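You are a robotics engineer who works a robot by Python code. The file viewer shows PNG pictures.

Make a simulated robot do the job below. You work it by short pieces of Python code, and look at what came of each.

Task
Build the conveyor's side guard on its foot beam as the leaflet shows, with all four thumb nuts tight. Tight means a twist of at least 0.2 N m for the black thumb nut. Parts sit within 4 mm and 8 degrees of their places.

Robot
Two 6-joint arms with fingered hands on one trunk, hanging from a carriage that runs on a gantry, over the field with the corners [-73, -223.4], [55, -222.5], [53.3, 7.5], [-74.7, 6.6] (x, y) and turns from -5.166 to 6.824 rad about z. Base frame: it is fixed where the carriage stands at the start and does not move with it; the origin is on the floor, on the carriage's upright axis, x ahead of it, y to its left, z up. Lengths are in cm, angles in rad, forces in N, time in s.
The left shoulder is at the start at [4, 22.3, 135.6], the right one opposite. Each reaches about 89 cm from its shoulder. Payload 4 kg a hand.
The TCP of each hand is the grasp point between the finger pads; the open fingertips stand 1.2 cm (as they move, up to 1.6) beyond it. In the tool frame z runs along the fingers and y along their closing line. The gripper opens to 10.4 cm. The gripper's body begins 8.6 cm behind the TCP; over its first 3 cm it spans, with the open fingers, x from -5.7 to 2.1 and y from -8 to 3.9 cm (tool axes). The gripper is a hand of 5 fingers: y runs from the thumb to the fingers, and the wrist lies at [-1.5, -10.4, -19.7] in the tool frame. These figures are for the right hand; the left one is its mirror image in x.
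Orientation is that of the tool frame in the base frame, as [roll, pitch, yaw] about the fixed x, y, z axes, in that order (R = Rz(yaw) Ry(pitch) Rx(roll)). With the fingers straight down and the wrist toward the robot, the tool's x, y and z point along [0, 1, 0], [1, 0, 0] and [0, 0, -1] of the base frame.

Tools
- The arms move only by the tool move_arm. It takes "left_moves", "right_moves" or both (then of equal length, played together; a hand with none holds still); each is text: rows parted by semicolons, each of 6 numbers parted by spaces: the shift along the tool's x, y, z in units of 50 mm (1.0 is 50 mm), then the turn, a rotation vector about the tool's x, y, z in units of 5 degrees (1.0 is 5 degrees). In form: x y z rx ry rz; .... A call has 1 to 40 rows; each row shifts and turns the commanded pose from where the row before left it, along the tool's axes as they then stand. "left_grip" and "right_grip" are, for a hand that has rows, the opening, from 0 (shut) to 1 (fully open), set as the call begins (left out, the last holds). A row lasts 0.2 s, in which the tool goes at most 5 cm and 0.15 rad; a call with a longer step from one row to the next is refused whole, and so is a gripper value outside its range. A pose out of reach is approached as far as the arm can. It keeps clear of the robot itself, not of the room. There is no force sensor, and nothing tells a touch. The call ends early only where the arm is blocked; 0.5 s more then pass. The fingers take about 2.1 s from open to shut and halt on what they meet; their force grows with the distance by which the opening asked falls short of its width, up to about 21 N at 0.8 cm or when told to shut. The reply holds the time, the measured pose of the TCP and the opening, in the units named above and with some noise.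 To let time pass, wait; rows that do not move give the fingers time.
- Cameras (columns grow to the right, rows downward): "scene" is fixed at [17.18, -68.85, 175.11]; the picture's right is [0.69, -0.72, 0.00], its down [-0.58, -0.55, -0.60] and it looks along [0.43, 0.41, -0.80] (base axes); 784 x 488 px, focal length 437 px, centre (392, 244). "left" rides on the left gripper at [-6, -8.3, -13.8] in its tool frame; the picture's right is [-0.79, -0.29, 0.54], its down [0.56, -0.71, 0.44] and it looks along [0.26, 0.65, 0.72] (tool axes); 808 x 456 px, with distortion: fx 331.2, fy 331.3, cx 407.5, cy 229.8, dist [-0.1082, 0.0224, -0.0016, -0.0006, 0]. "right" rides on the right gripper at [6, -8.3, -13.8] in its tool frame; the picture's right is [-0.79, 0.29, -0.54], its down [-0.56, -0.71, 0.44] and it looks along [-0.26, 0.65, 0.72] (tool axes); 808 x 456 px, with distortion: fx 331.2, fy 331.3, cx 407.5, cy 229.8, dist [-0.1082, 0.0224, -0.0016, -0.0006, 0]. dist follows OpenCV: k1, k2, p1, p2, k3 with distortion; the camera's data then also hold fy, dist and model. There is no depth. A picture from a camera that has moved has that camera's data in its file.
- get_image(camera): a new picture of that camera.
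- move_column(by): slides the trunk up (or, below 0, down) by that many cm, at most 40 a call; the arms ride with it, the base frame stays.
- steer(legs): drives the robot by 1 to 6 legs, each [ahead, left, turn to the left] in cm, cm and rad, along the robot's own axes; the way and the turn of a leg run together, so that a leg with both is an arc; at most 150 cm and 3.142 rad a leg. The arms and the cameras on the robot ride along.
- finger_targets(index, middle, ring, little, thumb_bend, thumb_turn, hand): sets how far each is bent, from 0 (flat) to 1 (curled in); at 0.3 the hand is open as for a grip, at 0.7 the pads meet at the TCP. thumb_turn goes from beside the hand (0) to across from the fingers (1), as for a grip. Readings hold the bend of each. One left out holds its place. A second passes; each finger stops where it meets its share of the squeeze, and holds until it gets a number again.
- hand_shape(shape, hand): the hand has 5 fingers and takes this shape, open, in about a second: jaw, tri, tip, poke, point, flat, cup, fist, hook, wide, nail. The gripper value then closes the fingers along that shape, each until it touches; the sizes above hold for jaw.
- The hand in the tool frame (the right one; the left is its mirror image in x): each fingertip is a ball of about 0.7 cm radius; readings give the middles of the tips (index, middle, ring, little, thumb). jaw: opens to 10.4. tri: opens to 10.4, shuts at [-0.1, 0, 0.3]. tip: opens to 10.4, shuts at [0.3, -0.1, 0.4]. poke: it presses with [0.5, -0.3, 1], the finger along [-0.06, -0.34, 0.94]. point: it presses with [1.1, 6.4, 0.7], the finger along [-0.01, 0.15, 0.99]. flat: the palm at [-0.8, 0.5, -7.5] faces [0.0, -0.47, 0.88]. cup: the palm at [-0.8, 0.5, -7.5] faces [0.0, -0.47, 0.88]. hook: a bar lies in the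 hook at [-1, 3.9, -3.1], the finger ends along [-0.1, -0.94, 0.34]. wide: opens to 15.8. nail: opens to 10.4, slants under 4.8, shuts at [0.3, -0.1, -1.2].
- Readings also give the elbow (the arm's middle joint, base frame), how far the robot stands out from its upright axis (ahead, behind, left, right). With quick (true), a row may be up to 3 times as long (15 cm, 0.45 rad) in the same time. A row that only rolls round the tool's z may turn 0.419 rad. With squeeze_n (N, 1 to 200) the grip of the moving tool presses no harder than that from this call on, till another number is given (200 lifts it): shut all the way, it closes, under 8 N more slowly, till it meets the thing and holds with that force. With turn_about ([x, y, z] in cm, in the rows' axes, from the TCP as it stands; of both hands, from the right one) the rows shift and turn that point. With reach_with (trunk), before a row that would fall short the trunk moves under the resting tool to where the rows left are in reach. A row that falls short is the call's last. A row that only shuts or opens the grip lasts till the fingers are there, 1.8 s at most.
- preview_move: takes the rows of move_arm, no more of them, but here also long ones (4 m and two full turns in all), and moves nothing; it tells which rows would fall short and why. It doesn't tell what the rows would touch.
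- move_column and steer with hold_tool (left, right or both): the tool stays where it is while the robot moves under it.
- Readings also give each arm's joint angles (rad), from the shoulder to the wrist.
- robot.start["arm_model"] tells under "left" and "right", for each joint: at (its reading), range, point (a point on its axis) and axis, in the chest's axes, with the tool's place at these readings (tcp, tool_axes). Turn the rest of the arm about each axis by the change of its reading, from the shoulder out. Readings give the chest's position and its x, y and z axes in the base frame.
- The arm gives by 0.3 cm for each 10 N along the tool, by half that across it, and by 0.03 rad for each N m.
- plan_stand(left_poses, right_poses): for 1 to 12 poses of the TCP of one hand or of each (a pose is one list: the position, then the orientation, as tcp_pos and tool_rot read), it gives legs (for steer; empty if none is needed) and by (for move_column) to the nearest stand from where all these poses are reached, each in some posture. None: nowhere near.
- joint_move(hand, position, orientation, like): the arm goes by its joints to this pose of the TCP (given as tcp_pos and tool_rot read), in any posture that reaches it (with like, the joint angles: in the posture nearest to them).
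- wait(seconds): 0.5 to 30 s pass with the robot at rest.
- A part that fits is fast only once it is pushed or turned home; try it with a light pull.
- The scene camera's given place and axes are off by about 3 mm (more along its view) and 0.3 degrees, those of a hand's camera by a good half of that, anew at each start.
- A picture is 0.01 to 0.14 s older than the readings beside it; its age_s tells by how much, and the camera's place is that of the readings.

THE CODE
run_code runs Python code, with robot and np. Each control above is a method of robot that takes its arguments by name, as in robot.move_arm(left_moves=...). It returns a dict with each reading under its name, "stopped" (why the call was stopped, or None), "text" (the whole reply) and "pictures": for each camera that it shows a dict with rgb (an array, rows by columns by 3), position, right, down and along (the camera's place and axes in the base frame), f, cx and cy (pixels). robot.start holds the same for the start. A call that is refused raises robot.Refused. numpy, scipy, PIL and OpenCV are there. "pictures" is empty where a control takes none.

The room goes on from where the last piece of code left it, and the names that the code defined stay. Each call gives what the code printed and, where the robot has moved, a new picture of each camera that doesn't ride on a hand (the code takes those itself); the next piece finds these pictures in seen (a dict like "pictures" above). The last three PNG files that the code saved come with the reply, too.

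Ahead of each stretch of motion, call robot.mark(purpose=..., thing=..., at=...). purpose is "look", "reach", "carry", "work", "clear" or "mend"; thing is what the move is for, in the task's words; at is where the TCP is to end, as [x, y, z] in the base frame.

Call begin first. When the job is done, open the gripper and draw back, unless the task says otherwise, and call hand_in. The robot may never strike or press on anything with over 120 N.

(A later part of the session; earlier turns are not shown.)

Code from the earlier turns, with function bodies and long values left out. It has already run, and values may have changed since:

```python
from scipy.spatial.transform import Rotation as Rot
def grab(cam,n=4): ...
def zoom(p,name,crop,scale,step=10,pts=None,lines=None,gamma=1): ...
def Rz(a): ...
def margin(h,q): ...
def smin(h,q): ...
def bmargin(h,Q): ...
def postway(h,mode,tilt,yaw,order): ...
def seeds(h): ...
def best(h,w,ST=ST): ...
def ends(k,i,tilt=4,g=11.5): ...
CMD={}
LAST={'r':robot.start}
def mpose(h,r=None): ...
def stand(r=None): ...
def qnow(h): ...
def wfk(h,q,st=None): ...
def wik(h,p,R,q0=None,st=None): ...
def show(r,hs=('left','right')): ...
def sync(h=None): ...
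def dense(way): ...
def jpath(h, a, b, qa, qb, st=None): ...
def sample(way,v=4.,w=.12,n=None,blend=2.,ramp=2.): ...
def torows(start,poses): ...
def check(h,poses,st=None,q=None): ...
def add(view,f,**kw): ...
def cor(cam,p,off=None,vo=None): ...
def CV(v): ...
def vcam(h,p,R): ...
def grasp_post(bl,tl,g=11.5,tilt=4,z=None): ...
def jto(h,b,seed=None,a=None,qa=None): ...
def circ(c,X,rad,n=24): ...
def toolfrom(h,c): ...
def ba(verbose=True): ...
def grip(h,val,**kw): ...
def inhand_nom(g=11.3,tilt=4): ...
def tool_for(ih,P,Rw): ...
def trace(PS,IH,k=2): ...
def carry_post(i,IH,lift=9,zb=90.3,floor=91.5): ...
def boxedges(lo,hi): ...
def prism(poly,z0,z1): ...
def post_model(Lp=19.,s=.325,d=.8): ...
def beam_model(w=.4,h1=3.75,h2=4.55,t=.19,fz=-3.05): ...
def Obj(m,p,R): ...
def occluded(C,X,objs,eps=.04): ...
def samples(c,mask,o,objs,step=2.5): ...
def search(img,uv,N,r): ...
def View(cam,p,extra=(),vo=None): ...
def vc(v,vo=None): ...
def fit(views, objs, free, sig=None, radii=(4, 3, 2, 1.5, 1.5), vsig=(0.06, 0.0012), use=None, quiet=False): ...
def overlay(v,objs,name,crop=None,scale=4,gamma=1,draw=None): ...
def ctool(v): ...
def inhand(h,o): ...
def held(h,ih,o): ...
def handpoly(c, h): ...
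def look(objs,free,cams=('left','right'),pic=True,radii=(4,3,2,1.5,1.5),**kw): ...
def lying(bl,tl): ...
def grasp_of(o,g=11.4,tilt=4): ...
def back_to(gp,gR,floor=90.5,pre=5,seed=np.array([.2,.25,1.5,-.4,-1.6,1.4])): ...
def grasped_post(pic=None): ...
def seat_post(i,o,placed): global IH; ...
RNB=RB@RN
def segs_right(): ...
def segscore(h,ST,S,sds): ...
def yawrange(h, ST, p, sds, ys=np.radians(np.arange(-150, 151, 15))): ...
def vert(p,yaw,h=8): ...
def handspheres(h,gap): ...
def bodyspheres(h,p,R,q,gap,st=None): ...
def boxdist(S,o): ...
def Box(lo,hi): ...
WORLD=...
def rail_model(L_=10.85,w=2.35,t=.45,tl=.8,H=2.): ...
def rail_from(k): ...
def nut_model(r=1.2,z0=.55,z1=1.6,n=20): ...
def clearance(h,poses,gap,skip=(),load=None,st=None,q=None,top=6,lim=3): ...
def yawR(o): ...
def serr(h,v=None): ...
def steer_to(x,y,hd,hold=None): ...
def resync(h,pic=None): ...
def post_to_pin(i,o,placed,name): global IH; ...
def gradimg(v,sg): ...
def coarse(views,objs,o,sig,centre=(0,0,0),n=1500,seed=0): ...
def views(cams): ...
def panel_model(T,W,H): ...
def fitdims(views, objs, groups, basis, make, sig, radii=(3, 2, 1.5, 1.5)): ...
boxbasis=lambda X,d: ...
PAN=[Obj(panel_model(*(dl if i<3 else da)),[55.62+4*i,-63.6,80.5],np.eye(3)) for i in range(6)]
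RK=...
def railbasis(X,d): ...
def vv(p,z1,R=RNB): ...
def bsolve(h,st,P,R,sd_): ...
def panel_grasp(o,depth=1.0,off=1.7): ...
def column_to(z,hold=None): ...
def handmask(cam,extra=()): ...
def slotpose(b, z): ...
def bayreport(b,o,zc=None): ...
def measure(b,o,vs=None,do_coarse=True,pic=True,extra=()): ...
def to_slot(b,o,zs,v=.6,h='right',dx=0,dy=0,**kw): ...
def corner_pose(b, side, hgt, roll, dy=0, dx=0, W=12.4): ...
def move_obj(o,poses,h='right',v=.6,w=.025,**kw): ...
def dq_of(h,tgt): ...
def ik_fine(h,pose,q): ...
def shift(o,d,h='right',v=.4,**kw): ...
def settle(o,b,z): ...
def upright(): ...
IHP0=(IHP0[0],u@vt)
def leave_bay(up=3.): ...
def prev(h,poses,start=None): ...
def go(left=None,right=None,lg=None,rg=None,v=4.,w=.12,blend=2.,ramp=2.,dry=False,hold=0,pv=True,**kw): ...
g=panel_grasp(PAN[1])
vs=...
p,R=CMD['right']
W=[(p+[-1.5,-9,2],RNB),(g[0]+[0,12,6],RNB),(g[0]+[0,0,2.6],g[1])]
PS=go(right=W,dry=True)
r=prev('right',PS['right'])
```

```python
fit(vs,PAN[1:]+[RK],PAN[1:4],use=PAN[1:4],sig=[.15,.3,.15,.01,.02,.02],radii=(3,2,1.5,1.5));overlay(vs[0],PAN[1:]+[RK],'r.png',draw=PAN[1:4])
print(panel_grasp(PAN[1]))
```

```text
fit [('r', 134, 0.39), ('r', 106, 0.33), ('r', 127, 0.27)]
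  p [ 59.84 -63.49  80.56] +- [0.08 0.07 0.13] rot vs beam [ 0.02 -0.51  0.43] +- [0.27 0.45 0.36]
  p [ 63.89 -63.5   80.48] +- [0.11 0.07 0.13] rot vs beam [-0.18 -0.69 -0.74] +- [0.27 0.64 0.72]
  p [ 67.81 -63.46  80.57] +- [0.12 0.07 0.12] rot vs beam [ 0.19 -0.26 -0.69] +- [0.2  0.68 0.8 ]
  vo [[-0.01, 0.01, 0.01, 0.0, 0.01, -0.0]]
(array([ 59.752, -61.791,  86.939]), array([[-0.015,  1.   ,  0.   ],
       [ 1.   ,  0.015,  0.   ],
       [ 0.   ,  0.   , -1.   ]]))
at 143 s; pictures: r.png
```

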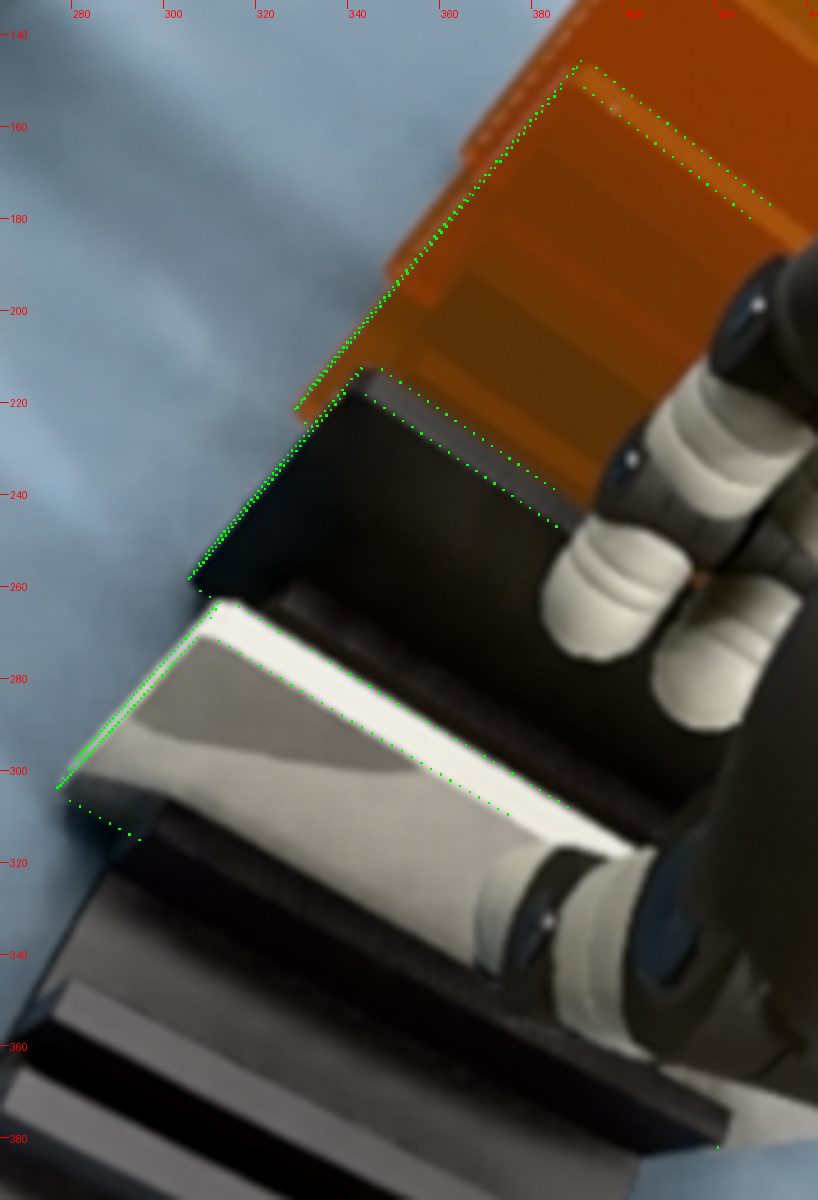

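```python
o=PAN[1];g=panel_grasp(o);Ry=Rz(np.radians(5));g=(g[0]+[0,0,-.05],Ry@g[1])
WORLD.pop('pan1',None)
PS=go(right=[g],dry=True,v=1.2);clearance('right',PS['right'],2.5)
robot.mark(purpose='reach',thing='second grey panel',at=g[0].tolist())
go(right=[g],v=1.2)
grip('right',0)
ih=inhand('right',o);print(ih)
p,R=CMD['right'];Wc=[(p+[0,0,3.2],R),(p+[.5,6,7],R)]
c,Rb=slotpose(2,102.6);tgt=tool_for(ih,*corner_pose(2,-1,3.2,0))
Wc+=[(np.array([62.,tgt[0][1]-5,tgt[0][2]-3]),R),(tgt[0]+[-5,0,0],R),(tgt[0],R)]
PS=go(right=Wc,dry=True);clearance('right',PS['right'],0,load=(ih,o['m']))
```

```text
right n 5 margin 0.47 smin 0.12 dq 0.14 q [-0.59  0.85  1.33  0.4  -0.25  0.78]
  preview: every row is in reach
right fingertips at the last pose, as now bent (base frame): [[61.8, -60.8, 86.4], [62.0, -62.5, 86.4], [62.1, -64.3, 86.8], [62.4, -66.2, 88.0], [58.0, -61.9, 86.5]]
  clearance: [('pan2', 'tip', 0.6, 4), ('pan2', 'finger', 2.0, 4)]
t 144.0 stopped None stand [  2.88  -21.3     0.576 146.31 ]
  right [ 59.87 -61.77  86.84] [3.135, 0.004, 1.676] gap 2.42 err [ 0.12  0.02 -0.05] rot [-0.2 -0.4  0.2] q [-0.58  0.85  1.33  0.39 -0.25  0.77]
t 145.6 stopped None stand [  2.92  -21.29    0.576 146.3  ]
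  right [ 59.92 -61.64  86.82] [3.14, 0.004, 1.678] gap 0.02 err [ 0.17  0.15 -0.07] rot [-0.2 -0.1  0.3] q [-0.58  0.85  1.33  0.41 -0.26  0.75]
  tips [[0.63, 0.57, 0.43], [-1.01, 0.49, 0.41], [-2.61, 0.37, 0.07], [-4.29, 0.14, -1.15], [-0.05, -0.88, 0.27]] bend [0.7, 0.7, 0.71, 0.72, 0.69, 1.0]
(array([-1.697, -0.085,  6.33 ]), array([[-0.087,  0.996,  0.   ],
       [ 0.996,  0.087, -0.009],
       [-0.009, -0.   , -1.   ]]))
right fail at [ 60.9 -49.7  99.7] [-0.85  1.24  1.87  0.09 -0.58  1.52]
  preview: right hand would fall short: row 6, 7, 8, 9, 10 (row 6: the arm can't take that pose from this posture; short by 0.9 cm and 0.0 rad; another posture of the arm reaches the last pose; with reach_with the robot looks for a place from which the rows are in reach)
right fingertips at the last pose, as now bent (base frame): [[72.2, -33.9, 111.6], [72.3, -35.5, 111.6], [72.2, -37.1, 111.9], [72.3, -38.9, 113.2], [70.8, -34.6, 111.7]]
  clearance: [('rackbase', 'load', -0.2, 0), ('post4', 'load', 1.3, 13), ('post3', 'load', 1.3, 13), ('table', 'load', 1.5, 0), ('pan2', 'tip', 1.9, 0), ('pan2', 'load', 2.9, 3)]
at 146 s; pictures: scene
```

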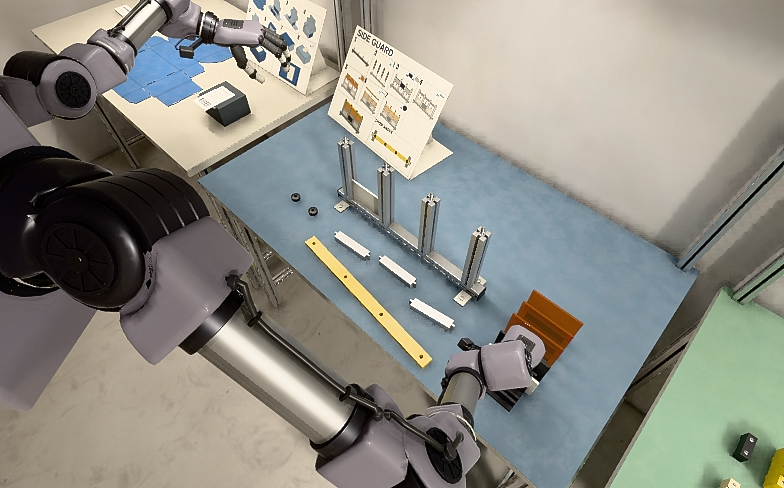

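```python
p,R=CMD['right']
for x in (60,64,68,71.5):
    print('x',x)
    for z in (116,112,108,104,100,96,92):
        row=[]
        for y in range(-62,-20,4):
            q,ok=wik('right',np.array([x,y,z]),R,np.array([0,.4,1.5,-.3,-1,.7]))
            row.append('%4.2f/%4.2f'%(margin('right',q),smin('right',q)) if ok else '   --    ')
        print(z,' '.join(row))
print(list(range(-62,-20,4)))
```

```text
x 60
116    --        --        --        --        --        --        --     0.15/0.09 0.21/0.19 0.18/0.25 0.21/0.31
112    --        --        --        --        --        --        --     0.22/0.15 0.28/0.23 0.32/0.29 0.34/0.34
108    --        --        --        --        --        --     0.29/0.11 0.31/0.21 0.35/0.28 0.41/0.33 0.40/0.37
104    --        --        --        --        --     0.40/0.07 0.39/0.21 0.41/0.28 0.44/0.33 0.50/0.37 0.40/0.40
100    --        --        --        --     0.41/0.10 0.50/0.22 0.50/0.29 0.51/0.35 0.55/0.38 0.53/0.41 0.40/0.43
96    --        --     0.25/0.07 0.43/0.16 0.58/0.25 0.62/0.32 0.62/0.37 0.63/0.41 0.64/0.43 0.51/0.44 0.40/0.44
92 0.34/0.07 0.40/0.12 0.48/0.19 0.57/0.26 0.67/0.33 0.75/0.40 0.75/0.43 0.73/0.43 0.61/0.43 0.50/0.43 0.40/0.42
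x 64
116    --        --        --        --        --        --        --     0.28/0.15 0.27/0.23 0.23/0.29 0.24/0.34
112    --        --        --        --        --        --     0.32/0.06 0.35/0.20 0.39/0.27 0.36/0.32 0.37/0.37
108    --        --        --        --        --        --     0.41/0.17 0.43/0.25 0.47/0.31 0.48/0.36 0.48/0.40
104    --        --        --        --        --     0.51/0.16 0.50/0.25 0.52/0.32 0.56/0.36 0.60/0.40 0.47/0.43
100    --        --        --     0.38/0.06 0.62/0.18 0.61/0.27 0.61/0.33 0.63/0.38 0.66/0.41 0.58/0.44 0.47/0.45
96 0.28/0.04 0.36/0.08 0.48/0.15 0.61/0.22 0.73/0.29 0.73/0.36 0.73/0.41 0.74/0.43 0.68/0.44 0.57/0.45 0.46/0.45
92 0.53/0.12 0.58/0.17 0.64/0.22 0.72/0.28 0.80/0.35 0.86/0.40 0.86/0.43 0.76/0.44 0.65/0.44 0.55/0.43 0.46/0.42
x 68
116    --        --        --        --        --        --     0.40/0.09 0.43/0.21 0.33/0.27 0.29/0.33 0.30/0.38
112    --        --        --        --        --        --     0.46/0.17 0.49/0.25 0.44/0.31 0.41/0.36 0.41/0.41
108    --        --        --        --        --     0.54/0.14 0.54/0.24 0.57/0.30 0.55/0.35 0.53/0.40 0.53/0.43
104    --        --        --        --     0.66/0.14 0.63/0.24 0.64/0.30 0.66/0.36 0.67/0.40 0.65/0.43 0.53/0.46
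100    --     0.25/0.01 0.50/0.09 0.67/0.18 0.76/0.26 0.74/0.32 0.74/0.37 0.76/0.41 0.75/0.44 0.63/0.46 0.52/0.46
96 0.55/0.12 0.62/0.16 0.70/0.21 0.79/0.27 0.87/0.33 0.86/0.39 0.86/0.43 0.82/0.45 0.71/0.46 0.61/0.46 0.51/0.45
92 0.74/0.15 0.77/0.19 0.82/0.24 0.88/0.29 0.95/0.34 0.98/0.39 0.88/0.42 0.78/0.44 0.68/0.44 0.59/0.43 0.50/0.41
x 71.5
116    --        --        --        --        --        --     0.54/0.18 0.46/0.26 0.38/0.32 0.35/0.37 0.35/0.41
112    --        --        --        --        --     0.59/0.14 0.60/0.23 0.55/0.30 0.49/0.35 0.46/0.40 0.46/0.44
108    --        --        --        --     0.69/0.12 0.67/0.22 0.67/0.29 0.65/0.34 0.60/0.39 0.57/0.43 0.58/0.46
104    --        --     0.43/0.01 0.75/0.15 0.77/0.23 0.76/0.29 0.76/0.35 0.75/0.39 0.71/0.43 0.68/0.46 0.57/0.47
100 0.58/0.10 0.66/0.14 0.77/0.19 0.88/0.24 0.88/0.30 0.86/0.36 0.87/0.40 0.86/0.44 0.76/0.46 0.65/0.47 0.56/0.46
96 0.80/0.16 0.83/0.20 0.89/0.24 0.96/0.29 1.00/0.34 0.98/0.39 0.93/0.44 0.83/0.46 0.73/0.46 0.63/0.45 0.54/0.44
92 0.95/0.17 0.96/0.20 0.99/0.24 1.03/0.28 1.06/0.33 0.97/0.37 0.88/0.40 0.79/0.43 0.70/0.43 0.61/0.42 0.53/0.40
[-62, -58, -54, -50, -46, -42, -38, -34, -30, -26, -22]
at 146 s; pictures: none, as the robot has not moved
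```

```python
p,R=CMD['right'];Rt=Rz(np.radians(7))@RNB
tgt=tool_for((IHP0[0],IHP0[1]),*corner_pose(2,-1,2.9,0));print(tgt)
Wc=[(p+[0,0,4],R),(np.array([61.5,-50,93]),R),(np.array([64,-36.5,103]),Rt),(np.array([66,-33.8,tgt[0][2]+.3]),tgt[1]),tgt]
PS=go(right=Wc,dry=True,v=3.5);clearance('right',PS['right'],0,load=(IHP0,o['m']))
print(np.array([P[0] for P in PS['right'][:5]]).round(2))
```

```text
(array([ 71.76 , -34.688, 111.604]), array([[-0.121,  0.992,  0.023],
       [ 0.993,  0.122, -0.001],
       [-0.004,  0.022, -1.   ]]))
right n 16 margin 0.42 smin 0.10 dq 0.27 q [ 0.12  0.67  1.89  0.32 -1.4   0.62]
  preview: every row is in reach
right fingertips at the last pose, as now bent (base frame): [[72.4, -33.8, 111.1], [72.5, -35.4, 111.1], [72.5, -37.1, 111.4], [72.6, -38.8, 112.7], [71.0, -34.6, 111.2]]
  clearance: [('rackbase', 'load', -0.2, 0), ('post4', 'load', 1.0, 15), ('post3', 'load', 1.0, 15), ('table', 'load', 1.6, 0), ('pan2', 'tip', 1.8, 0), ('pan2', 'load', 2.1, 5)]
[[ 59.75 -61.79  87.73]
 [ 59.78 -61.59  90.24]
 [ 60.22 -58.62  91.46]
 [ 60.71 -55.34  92.04]
 [ 61.2  -52.05  92.64]]
at 146 s; pictures: scene
```

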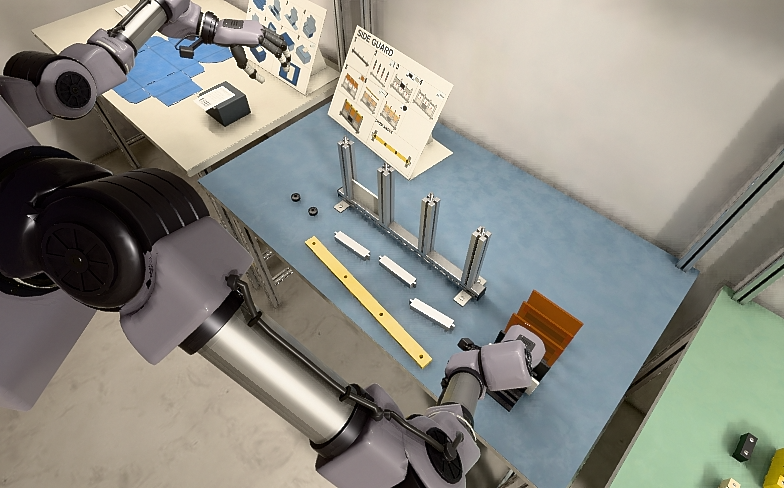

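```python
robot.mark(purpose='carry',thing='second grey panel',at=[71.7,-34.7,89.8])
go(right=[(p+[0,0,3.2],R)],v=1.2)
held('right',ih,o)
vs=views(('right',));objs=PAN[1:]+[RK]
coarse(vs,objs,o,[.1,.1,.1,.02,.04,.06],(0,1.7,6),n=800)
fit(vs,objs,[o],use=PAN[1:4],sig=[.3,.15,.15,.05,.1,.1],radii=(2.5,2,1.5,1.2));overlay(vs[0],objs,'r.png',draw=[o])
ih=inhand('right',o);print(ih)
pl=grab('left',2);zoom(pl,'l.png',(200,50,600,400),3,20);print(pl['position'])
```

```text
t 147.0 stopped None stand [  2.92  -21.28    0.576 146.3  ]
  right [ 59.9  -61.74  89.87] [3.141, 0.002, 1.673] gap 0.02 err [ 0.15  0.05 -0.22] rot [-0.1 -0.   0. ] q [-0.71  0.96  1.41  0.23 -0.23  1.08]
  coarse [ 0.03 -0.06 -0.02] [-0.4  1.  -5.2]
fit [('r', 235, 0.18), ('r', 99, 0.21), ('r', 90, 0.33)]
  p [ 59.59 -63.53  83.8 ] +- [0.04 0.02 0.05] rot vs beam [ 0.08  0.84 -4.52] +- [0.21 0.16 0.17]
  vo [[-0.03, -0.02, 0.07, 0.01, 0.0, -0.01]]
(array([-1.709, -0.337,  6.284]), array([[-0.173,  0.985, -0.003],
       [ 0.985,  0.173,  0.014],
       [ 0.015, -0.001, -1.   ]]))
[ 50.69  18.88 126.57]
at 147 s; pictures: scene, r.png, l.png
```

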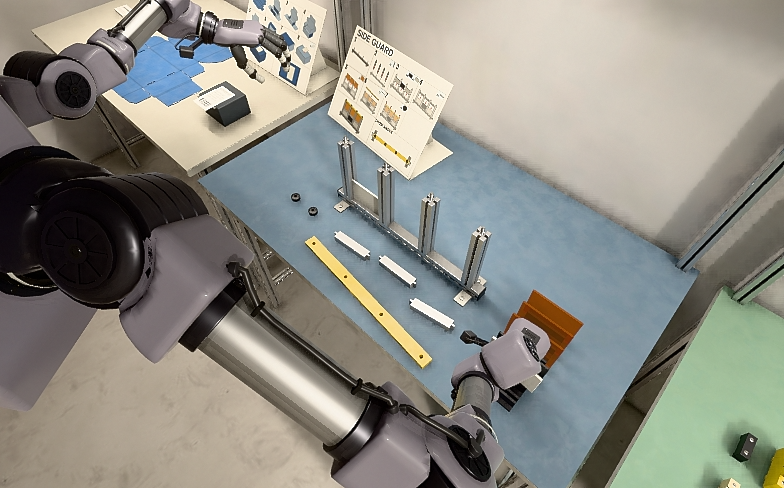

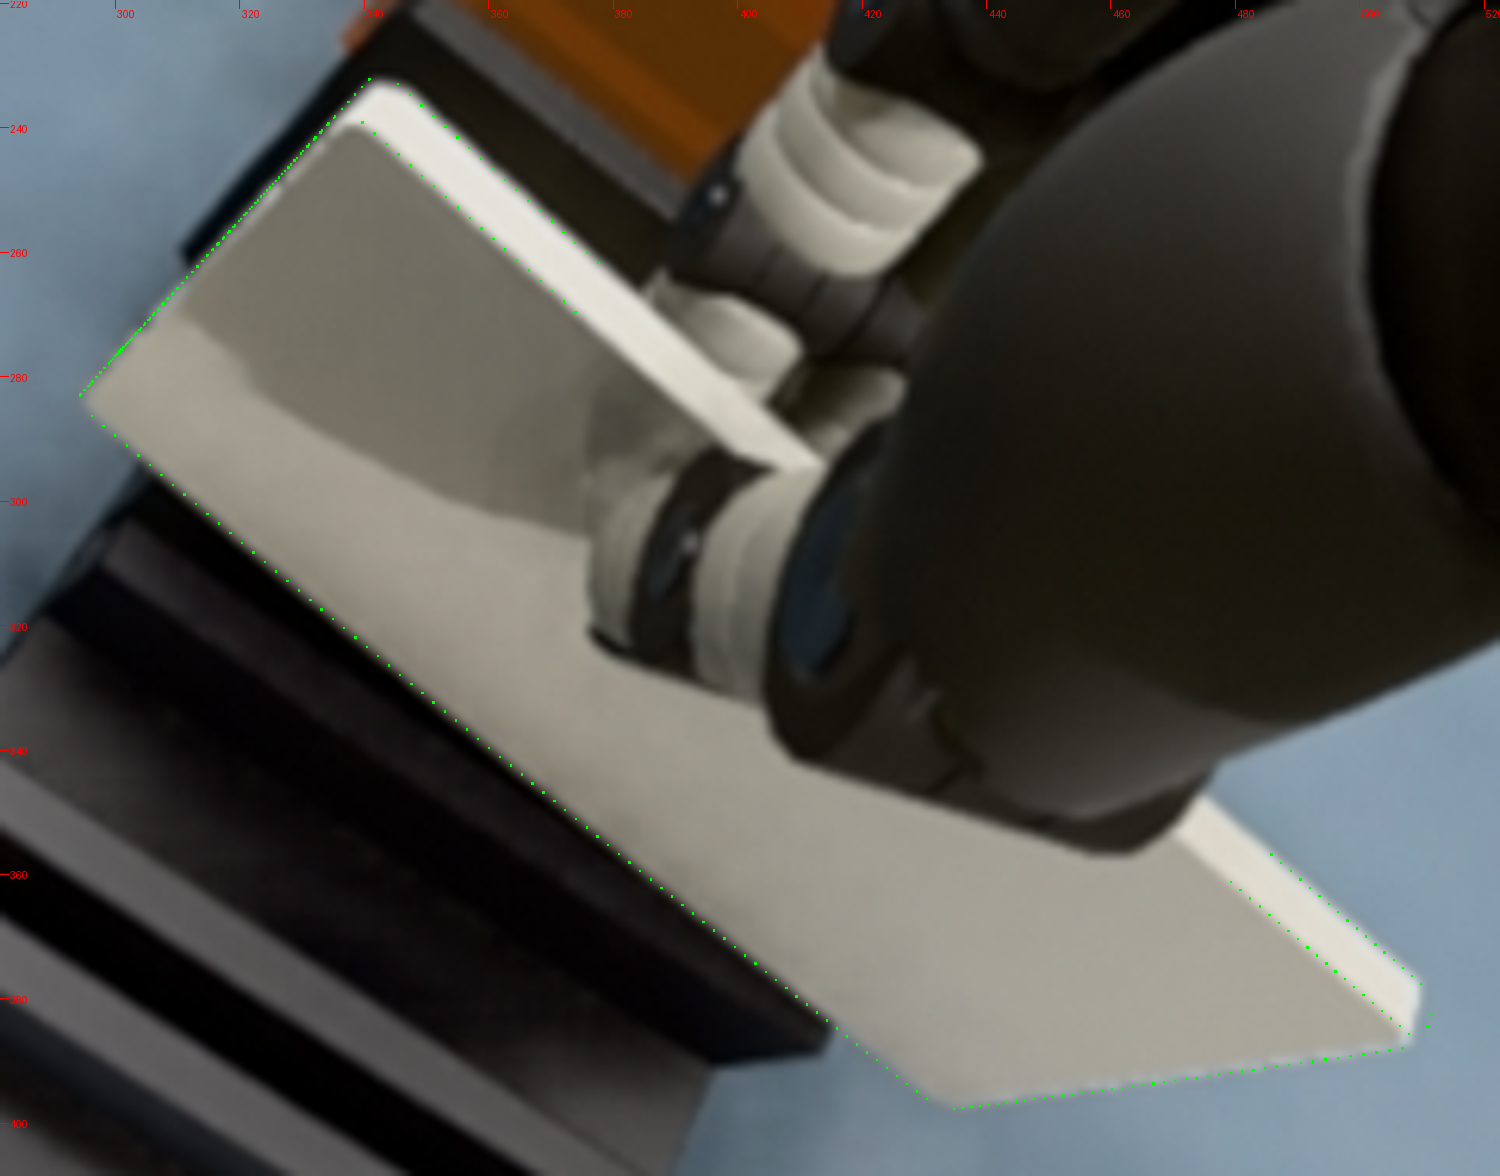

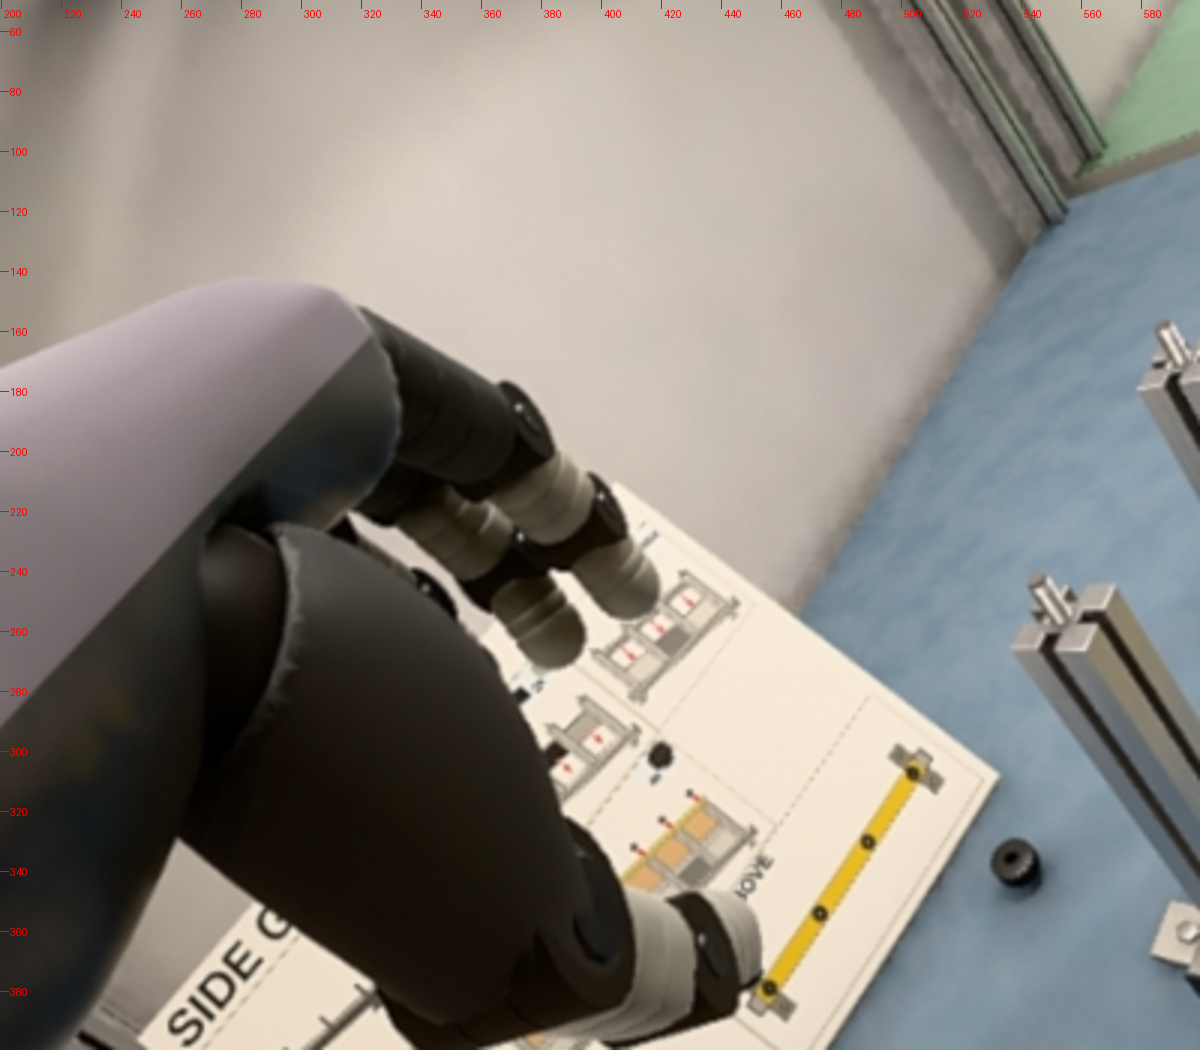

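```python
upright()
p,R=CMD['right']
tgt=tool_for(ih,*corner_pose(2,-1,2.7,0));end=tool_for(ih,*corner_pose(2,-1,.45,3.5,dy=.2))
Wc=[(np.array([61.5,-50,93]),R),(np.array([64,-36.5,103]),tgt[1]),(np.array([66,-33.8,tgt[0][2]+.3]),tgt[1]),tgt]
PS=go(right=Wc,dry=True,v=3.5);clearance('right',PS['right'],0,load=(ih,o['m']))
go(right=Wc,v=3.5);held('right',ih,o)
vs,e=measure(2,o)
```

```text
right n 15 margin 0.43 smin 0.11 dq 0.11 q [ 0.11  0.7   1.9   0.38 -1.37  0.59]
  preview: every row is in reach
right fingertips at the last pose, as now bent (base frame): [[72.2, -33.8, 111.1], [72.3, -35.4, 111.1], [72.3, -37.0, 111.5], [72.6, -38.8, 112.7], [70.8, -34.6, 111.2]]
  clearance: [('post3', 'load', 0.9, 14), ('post4', 'load', 0.9, 14), ('rackbase', 'load', 1.6, 0), ('pan2', 'load', 2.2, 4)]
t 150.5 stopped None stand [  2.91  -21.29    0.576 146.3  ]
  right [ 71.78 -34.41 111.43] [3.128, 0.005, 1.755] gap 0.02 err [ 0.27  0.24 -0.15] rot [-0.1  0.   0.2] q [ 0.12  0.69  1.89  0.37 -1.38  0.57]
  coarse [-0.02  0.01 -0.01] [0.6 0.3 0.1]
fit [('l', 60, 0.23), ('l', 90, 0.23), ('l', 266, 0.17), ('l', 228, 0.27), ('r', 235, 0.18), ('r', 73, 0.15), ('r', 288, 0.32), ('r', 406, 0.26)]
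  p [ 71.54 -36.3  105.3 ] +- [0.03 0.03 0.04] rot vs beam [ 0.47  0.17 -0.03] +- [0.2  0.15 0.15]
  p [ 71.56 -29.38  83.59] +- [0.03 0.02 0.03] rot vs beam [-0.03  0.05 -0.19] +- [0.08 0.1  0.39]
  p [ 71.6  -43.42  83.6 ] +- [0.03 0.03 0.03] rot vs beam [0.2  0.08 0.2 ] +- [0.14 0.1  0.4 ]
  vo [[-0.01, 0.02, 0.0, 0.05, 0.04, -0.0], [-0.04, -0.02, -0.0, -0.03, 0.03, 0.01]]
  corners vs slots (across, along, height): left [-0.08   0.067  2.76 ] right [-0.032  0.19   2.647]
at 150 s; pictures: scene, l.png, r.png
```

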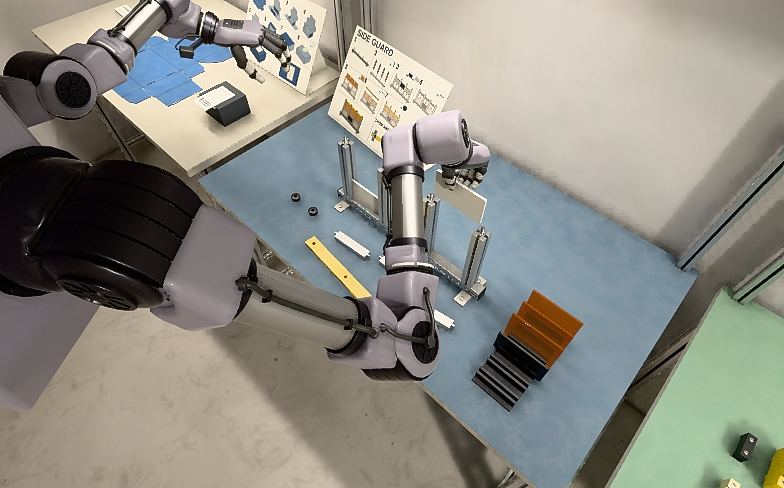

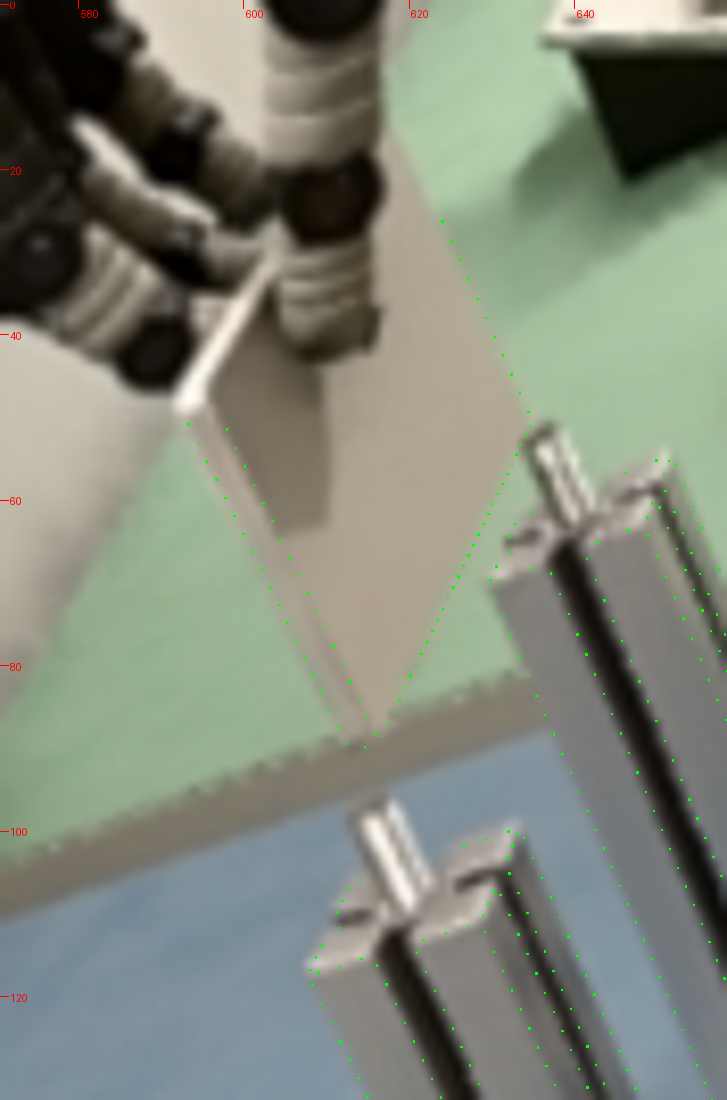

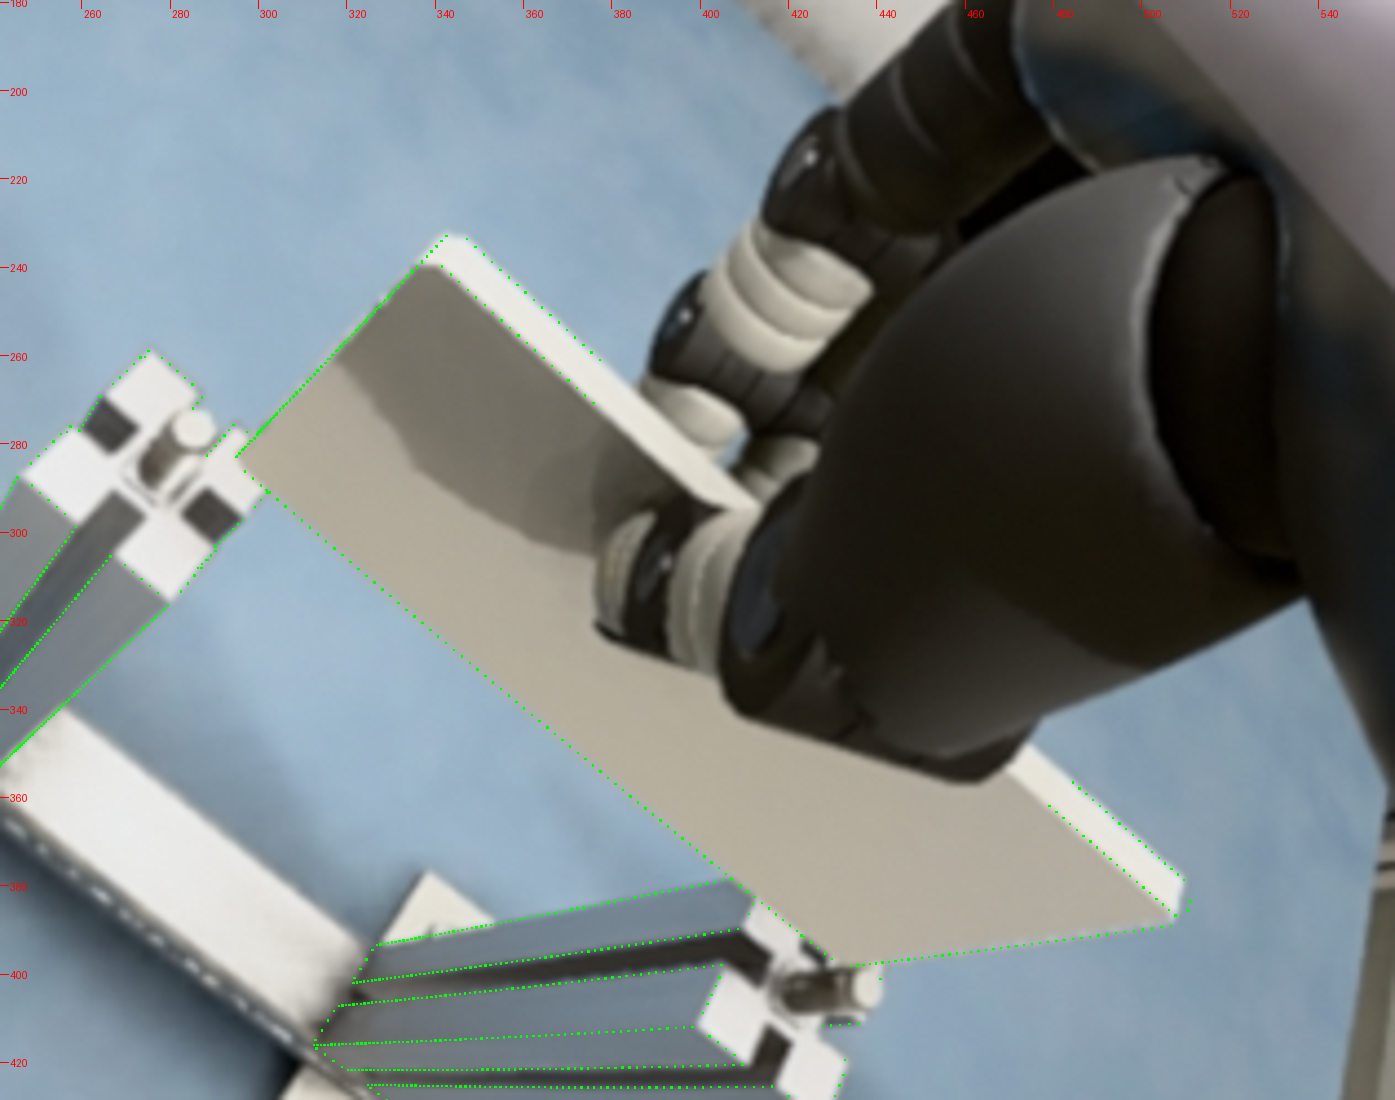

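```python
move_obj(o,[corner_pose(2,-1,.3,3.5,dy=.2)],v=.8)
vs,e=measure(2,o)
```

```text
t 151.9 stopped None stand [  2.91  -21.27    0.576 146.3  ]
  right [ 71.73 -34.73 109.56] [3.113, -0.046, 1.747] gap 0.02 err [ 0.17  0.19 -0.08] rot [-0.1 -0.1 -0.1] q [ 0.06  0.71  1.87  0.4  -1.26  0.62]
  coarse [-0.13  0.01 -0.05] [ 0.1  0.6 -0.9]
fit [('l', 62, 0.3), ('l', 89, 0.2), ('l', 269, 0.18), ('l', 218, 0.27), ('r', 237, 0.2), ('r', 72, 0.31), ('r', 462, 0.32), ('r', 405, 0.32)]
  p [ 71.39 -36.26 103.26] +- [0.03 0.03 0.04] rot vs beam [ 3.14  0.53 -1.55] +- [0.2  0.15 0.15]
  p [ 71.57 -29.34  83.59] +- [0.02 0.02 0.03] rot vs beam [-0.01 -0.03  0.91] +- [0.07 0.1  0.28]
  p [ 71.6  -43.43  83.6 ] +- [0.03 0.03 0.03] rot vs beam [0.22 0.07 0.3 ] +- [0.13 0.1  0.38]
  vo [[0.0, 0.03, -0.0, 0.04, 0.04, -0.02], [-0.01, 0.02, -0.0, 0.06, 0.01, 0.02]]
  corners vs slots (across, along, height): left [-0.061  0.067  1.008] right [-0.341  0.261  0.317]
at 152 s; pictures: scene, l.png, r.png
```

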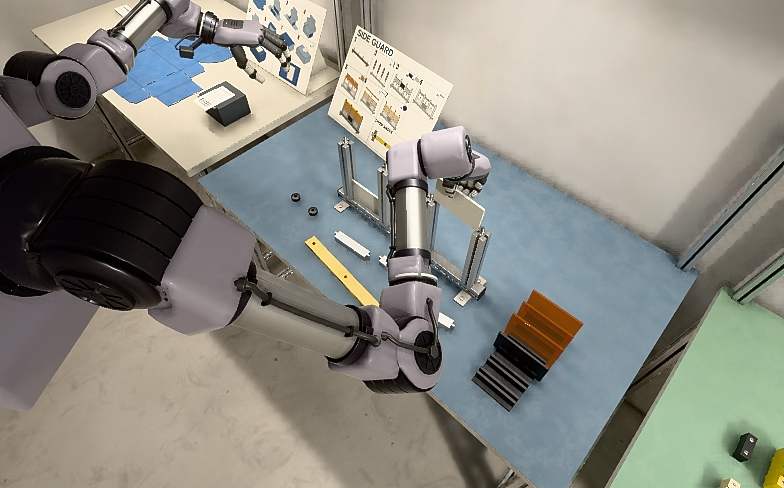

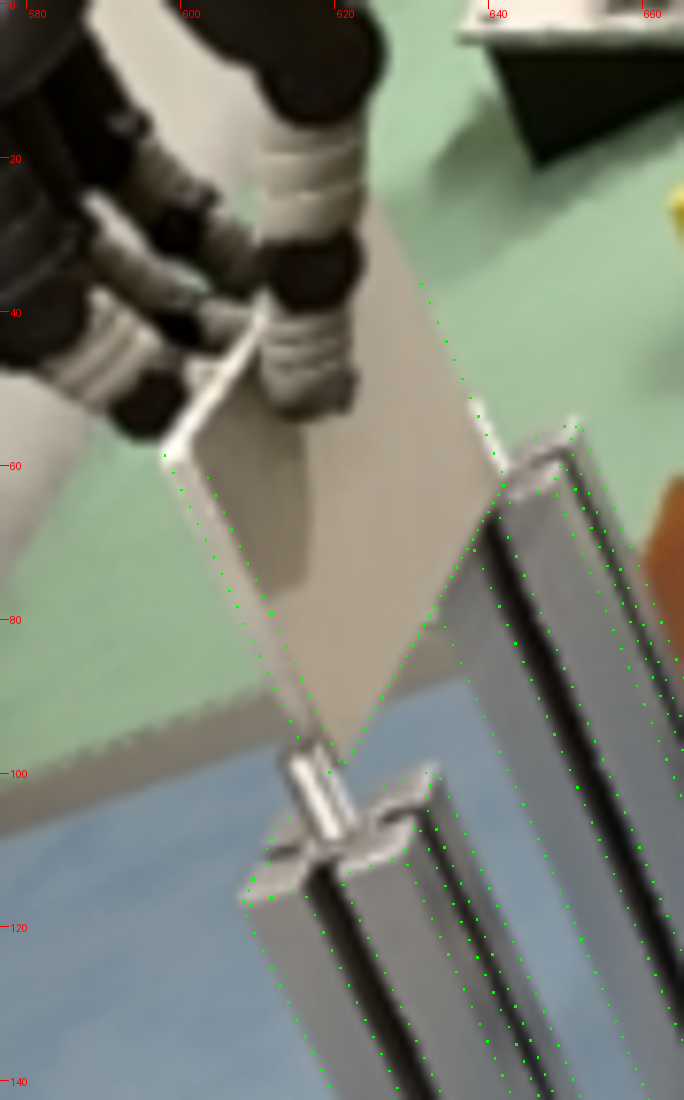

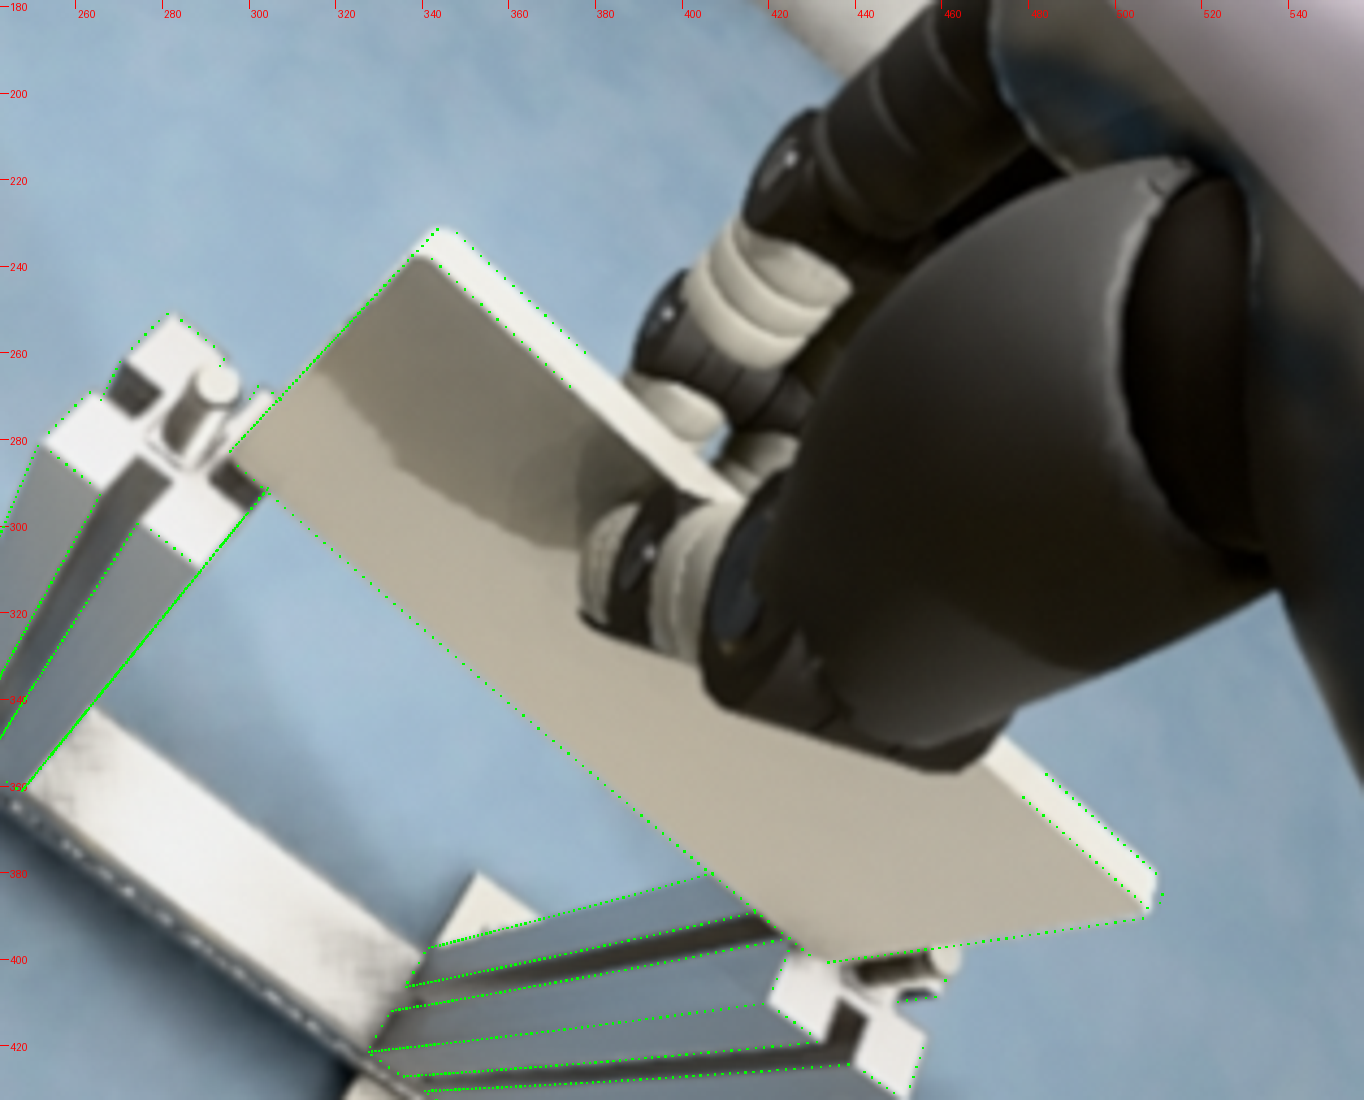

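```python
c,Rb=slotpose(2,102.6)
def corr(b,o,side,hgt,dy,keep_pitch=True,roll=None,dx=0):
    # target that keeps the present pitch and roll, fixes yaw and the corner's place
    c,Rb=slotpose(b,102.6);e_=Rot.from_matrix(Rb.T@o['R']).as_euler('xyz')
    R=Rb@Rot.from_euler('xyz',[e_[0] if roll is None else np.radians(roll),e_[1] if keep_pitch else 0,0]).as_matrix()
    X=c+Rb@[dx,side*6.2+dy,hgt];return X-R@[0,side*6.2,0],R
move_obj(o,[corr(2,o,-1,.12,.2)],v=.4)
vs,e=measure(2,o)
```

```text
t 152.7 stopped None stand [  2.93  -21.28    0.576 146.3  ]
  right [ 71.91 -34.63 109.42] [3.115, -0.048, 1.779] gap 0.02 err [ 0.18  0.26 -0.02] rot [-0.  -0.   0.4] q [ 0.06  0.72  1.86  0.43 -1.25  0.59]
  coarse [ 0.08 -0.09 -0.02] [ 0.1 -0.3  0.3]
fit [('l', 59, 0.22), ('l', 88, 0.2), ('l', 270, 0.2), ('l', 218, 0.27), ('r', 237, 0.18), ('r', 69, 0.21), ('r', 460, 0.45), ('r', 413, 0.32)]
  p [ 71.68 -36.23 103.11] +- [0.03 0.03 0.04] rot vs beam [3.33 0.52 0.23] +- [0.19 0.15 0.14]
  p [ 71.57 -29.36  83.58] +- [0.02 0.02 0.03] rot vs beam [ 0.02 -0.05  0.82] +- [0.07 0.09 0.33]
  p [ 71.59 -43.44  83.59] +- [0.03 0.03 0.03] rot vs beam [0.14 0.04 0.31] +- [0.13 0.1  0.37]
  vo [[0.0, 0.03, 0.0, 0.05, 0.04, -0.03], [-0.01, -0.1, -0.06, -0.02, 0.03, -0.04]]
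  corners vs slots (across, along, height): left [0.038 0.118 0.886] right [0.154 0.264 0.157]
at 153 s; pictures: scene, l.png, r.png
```

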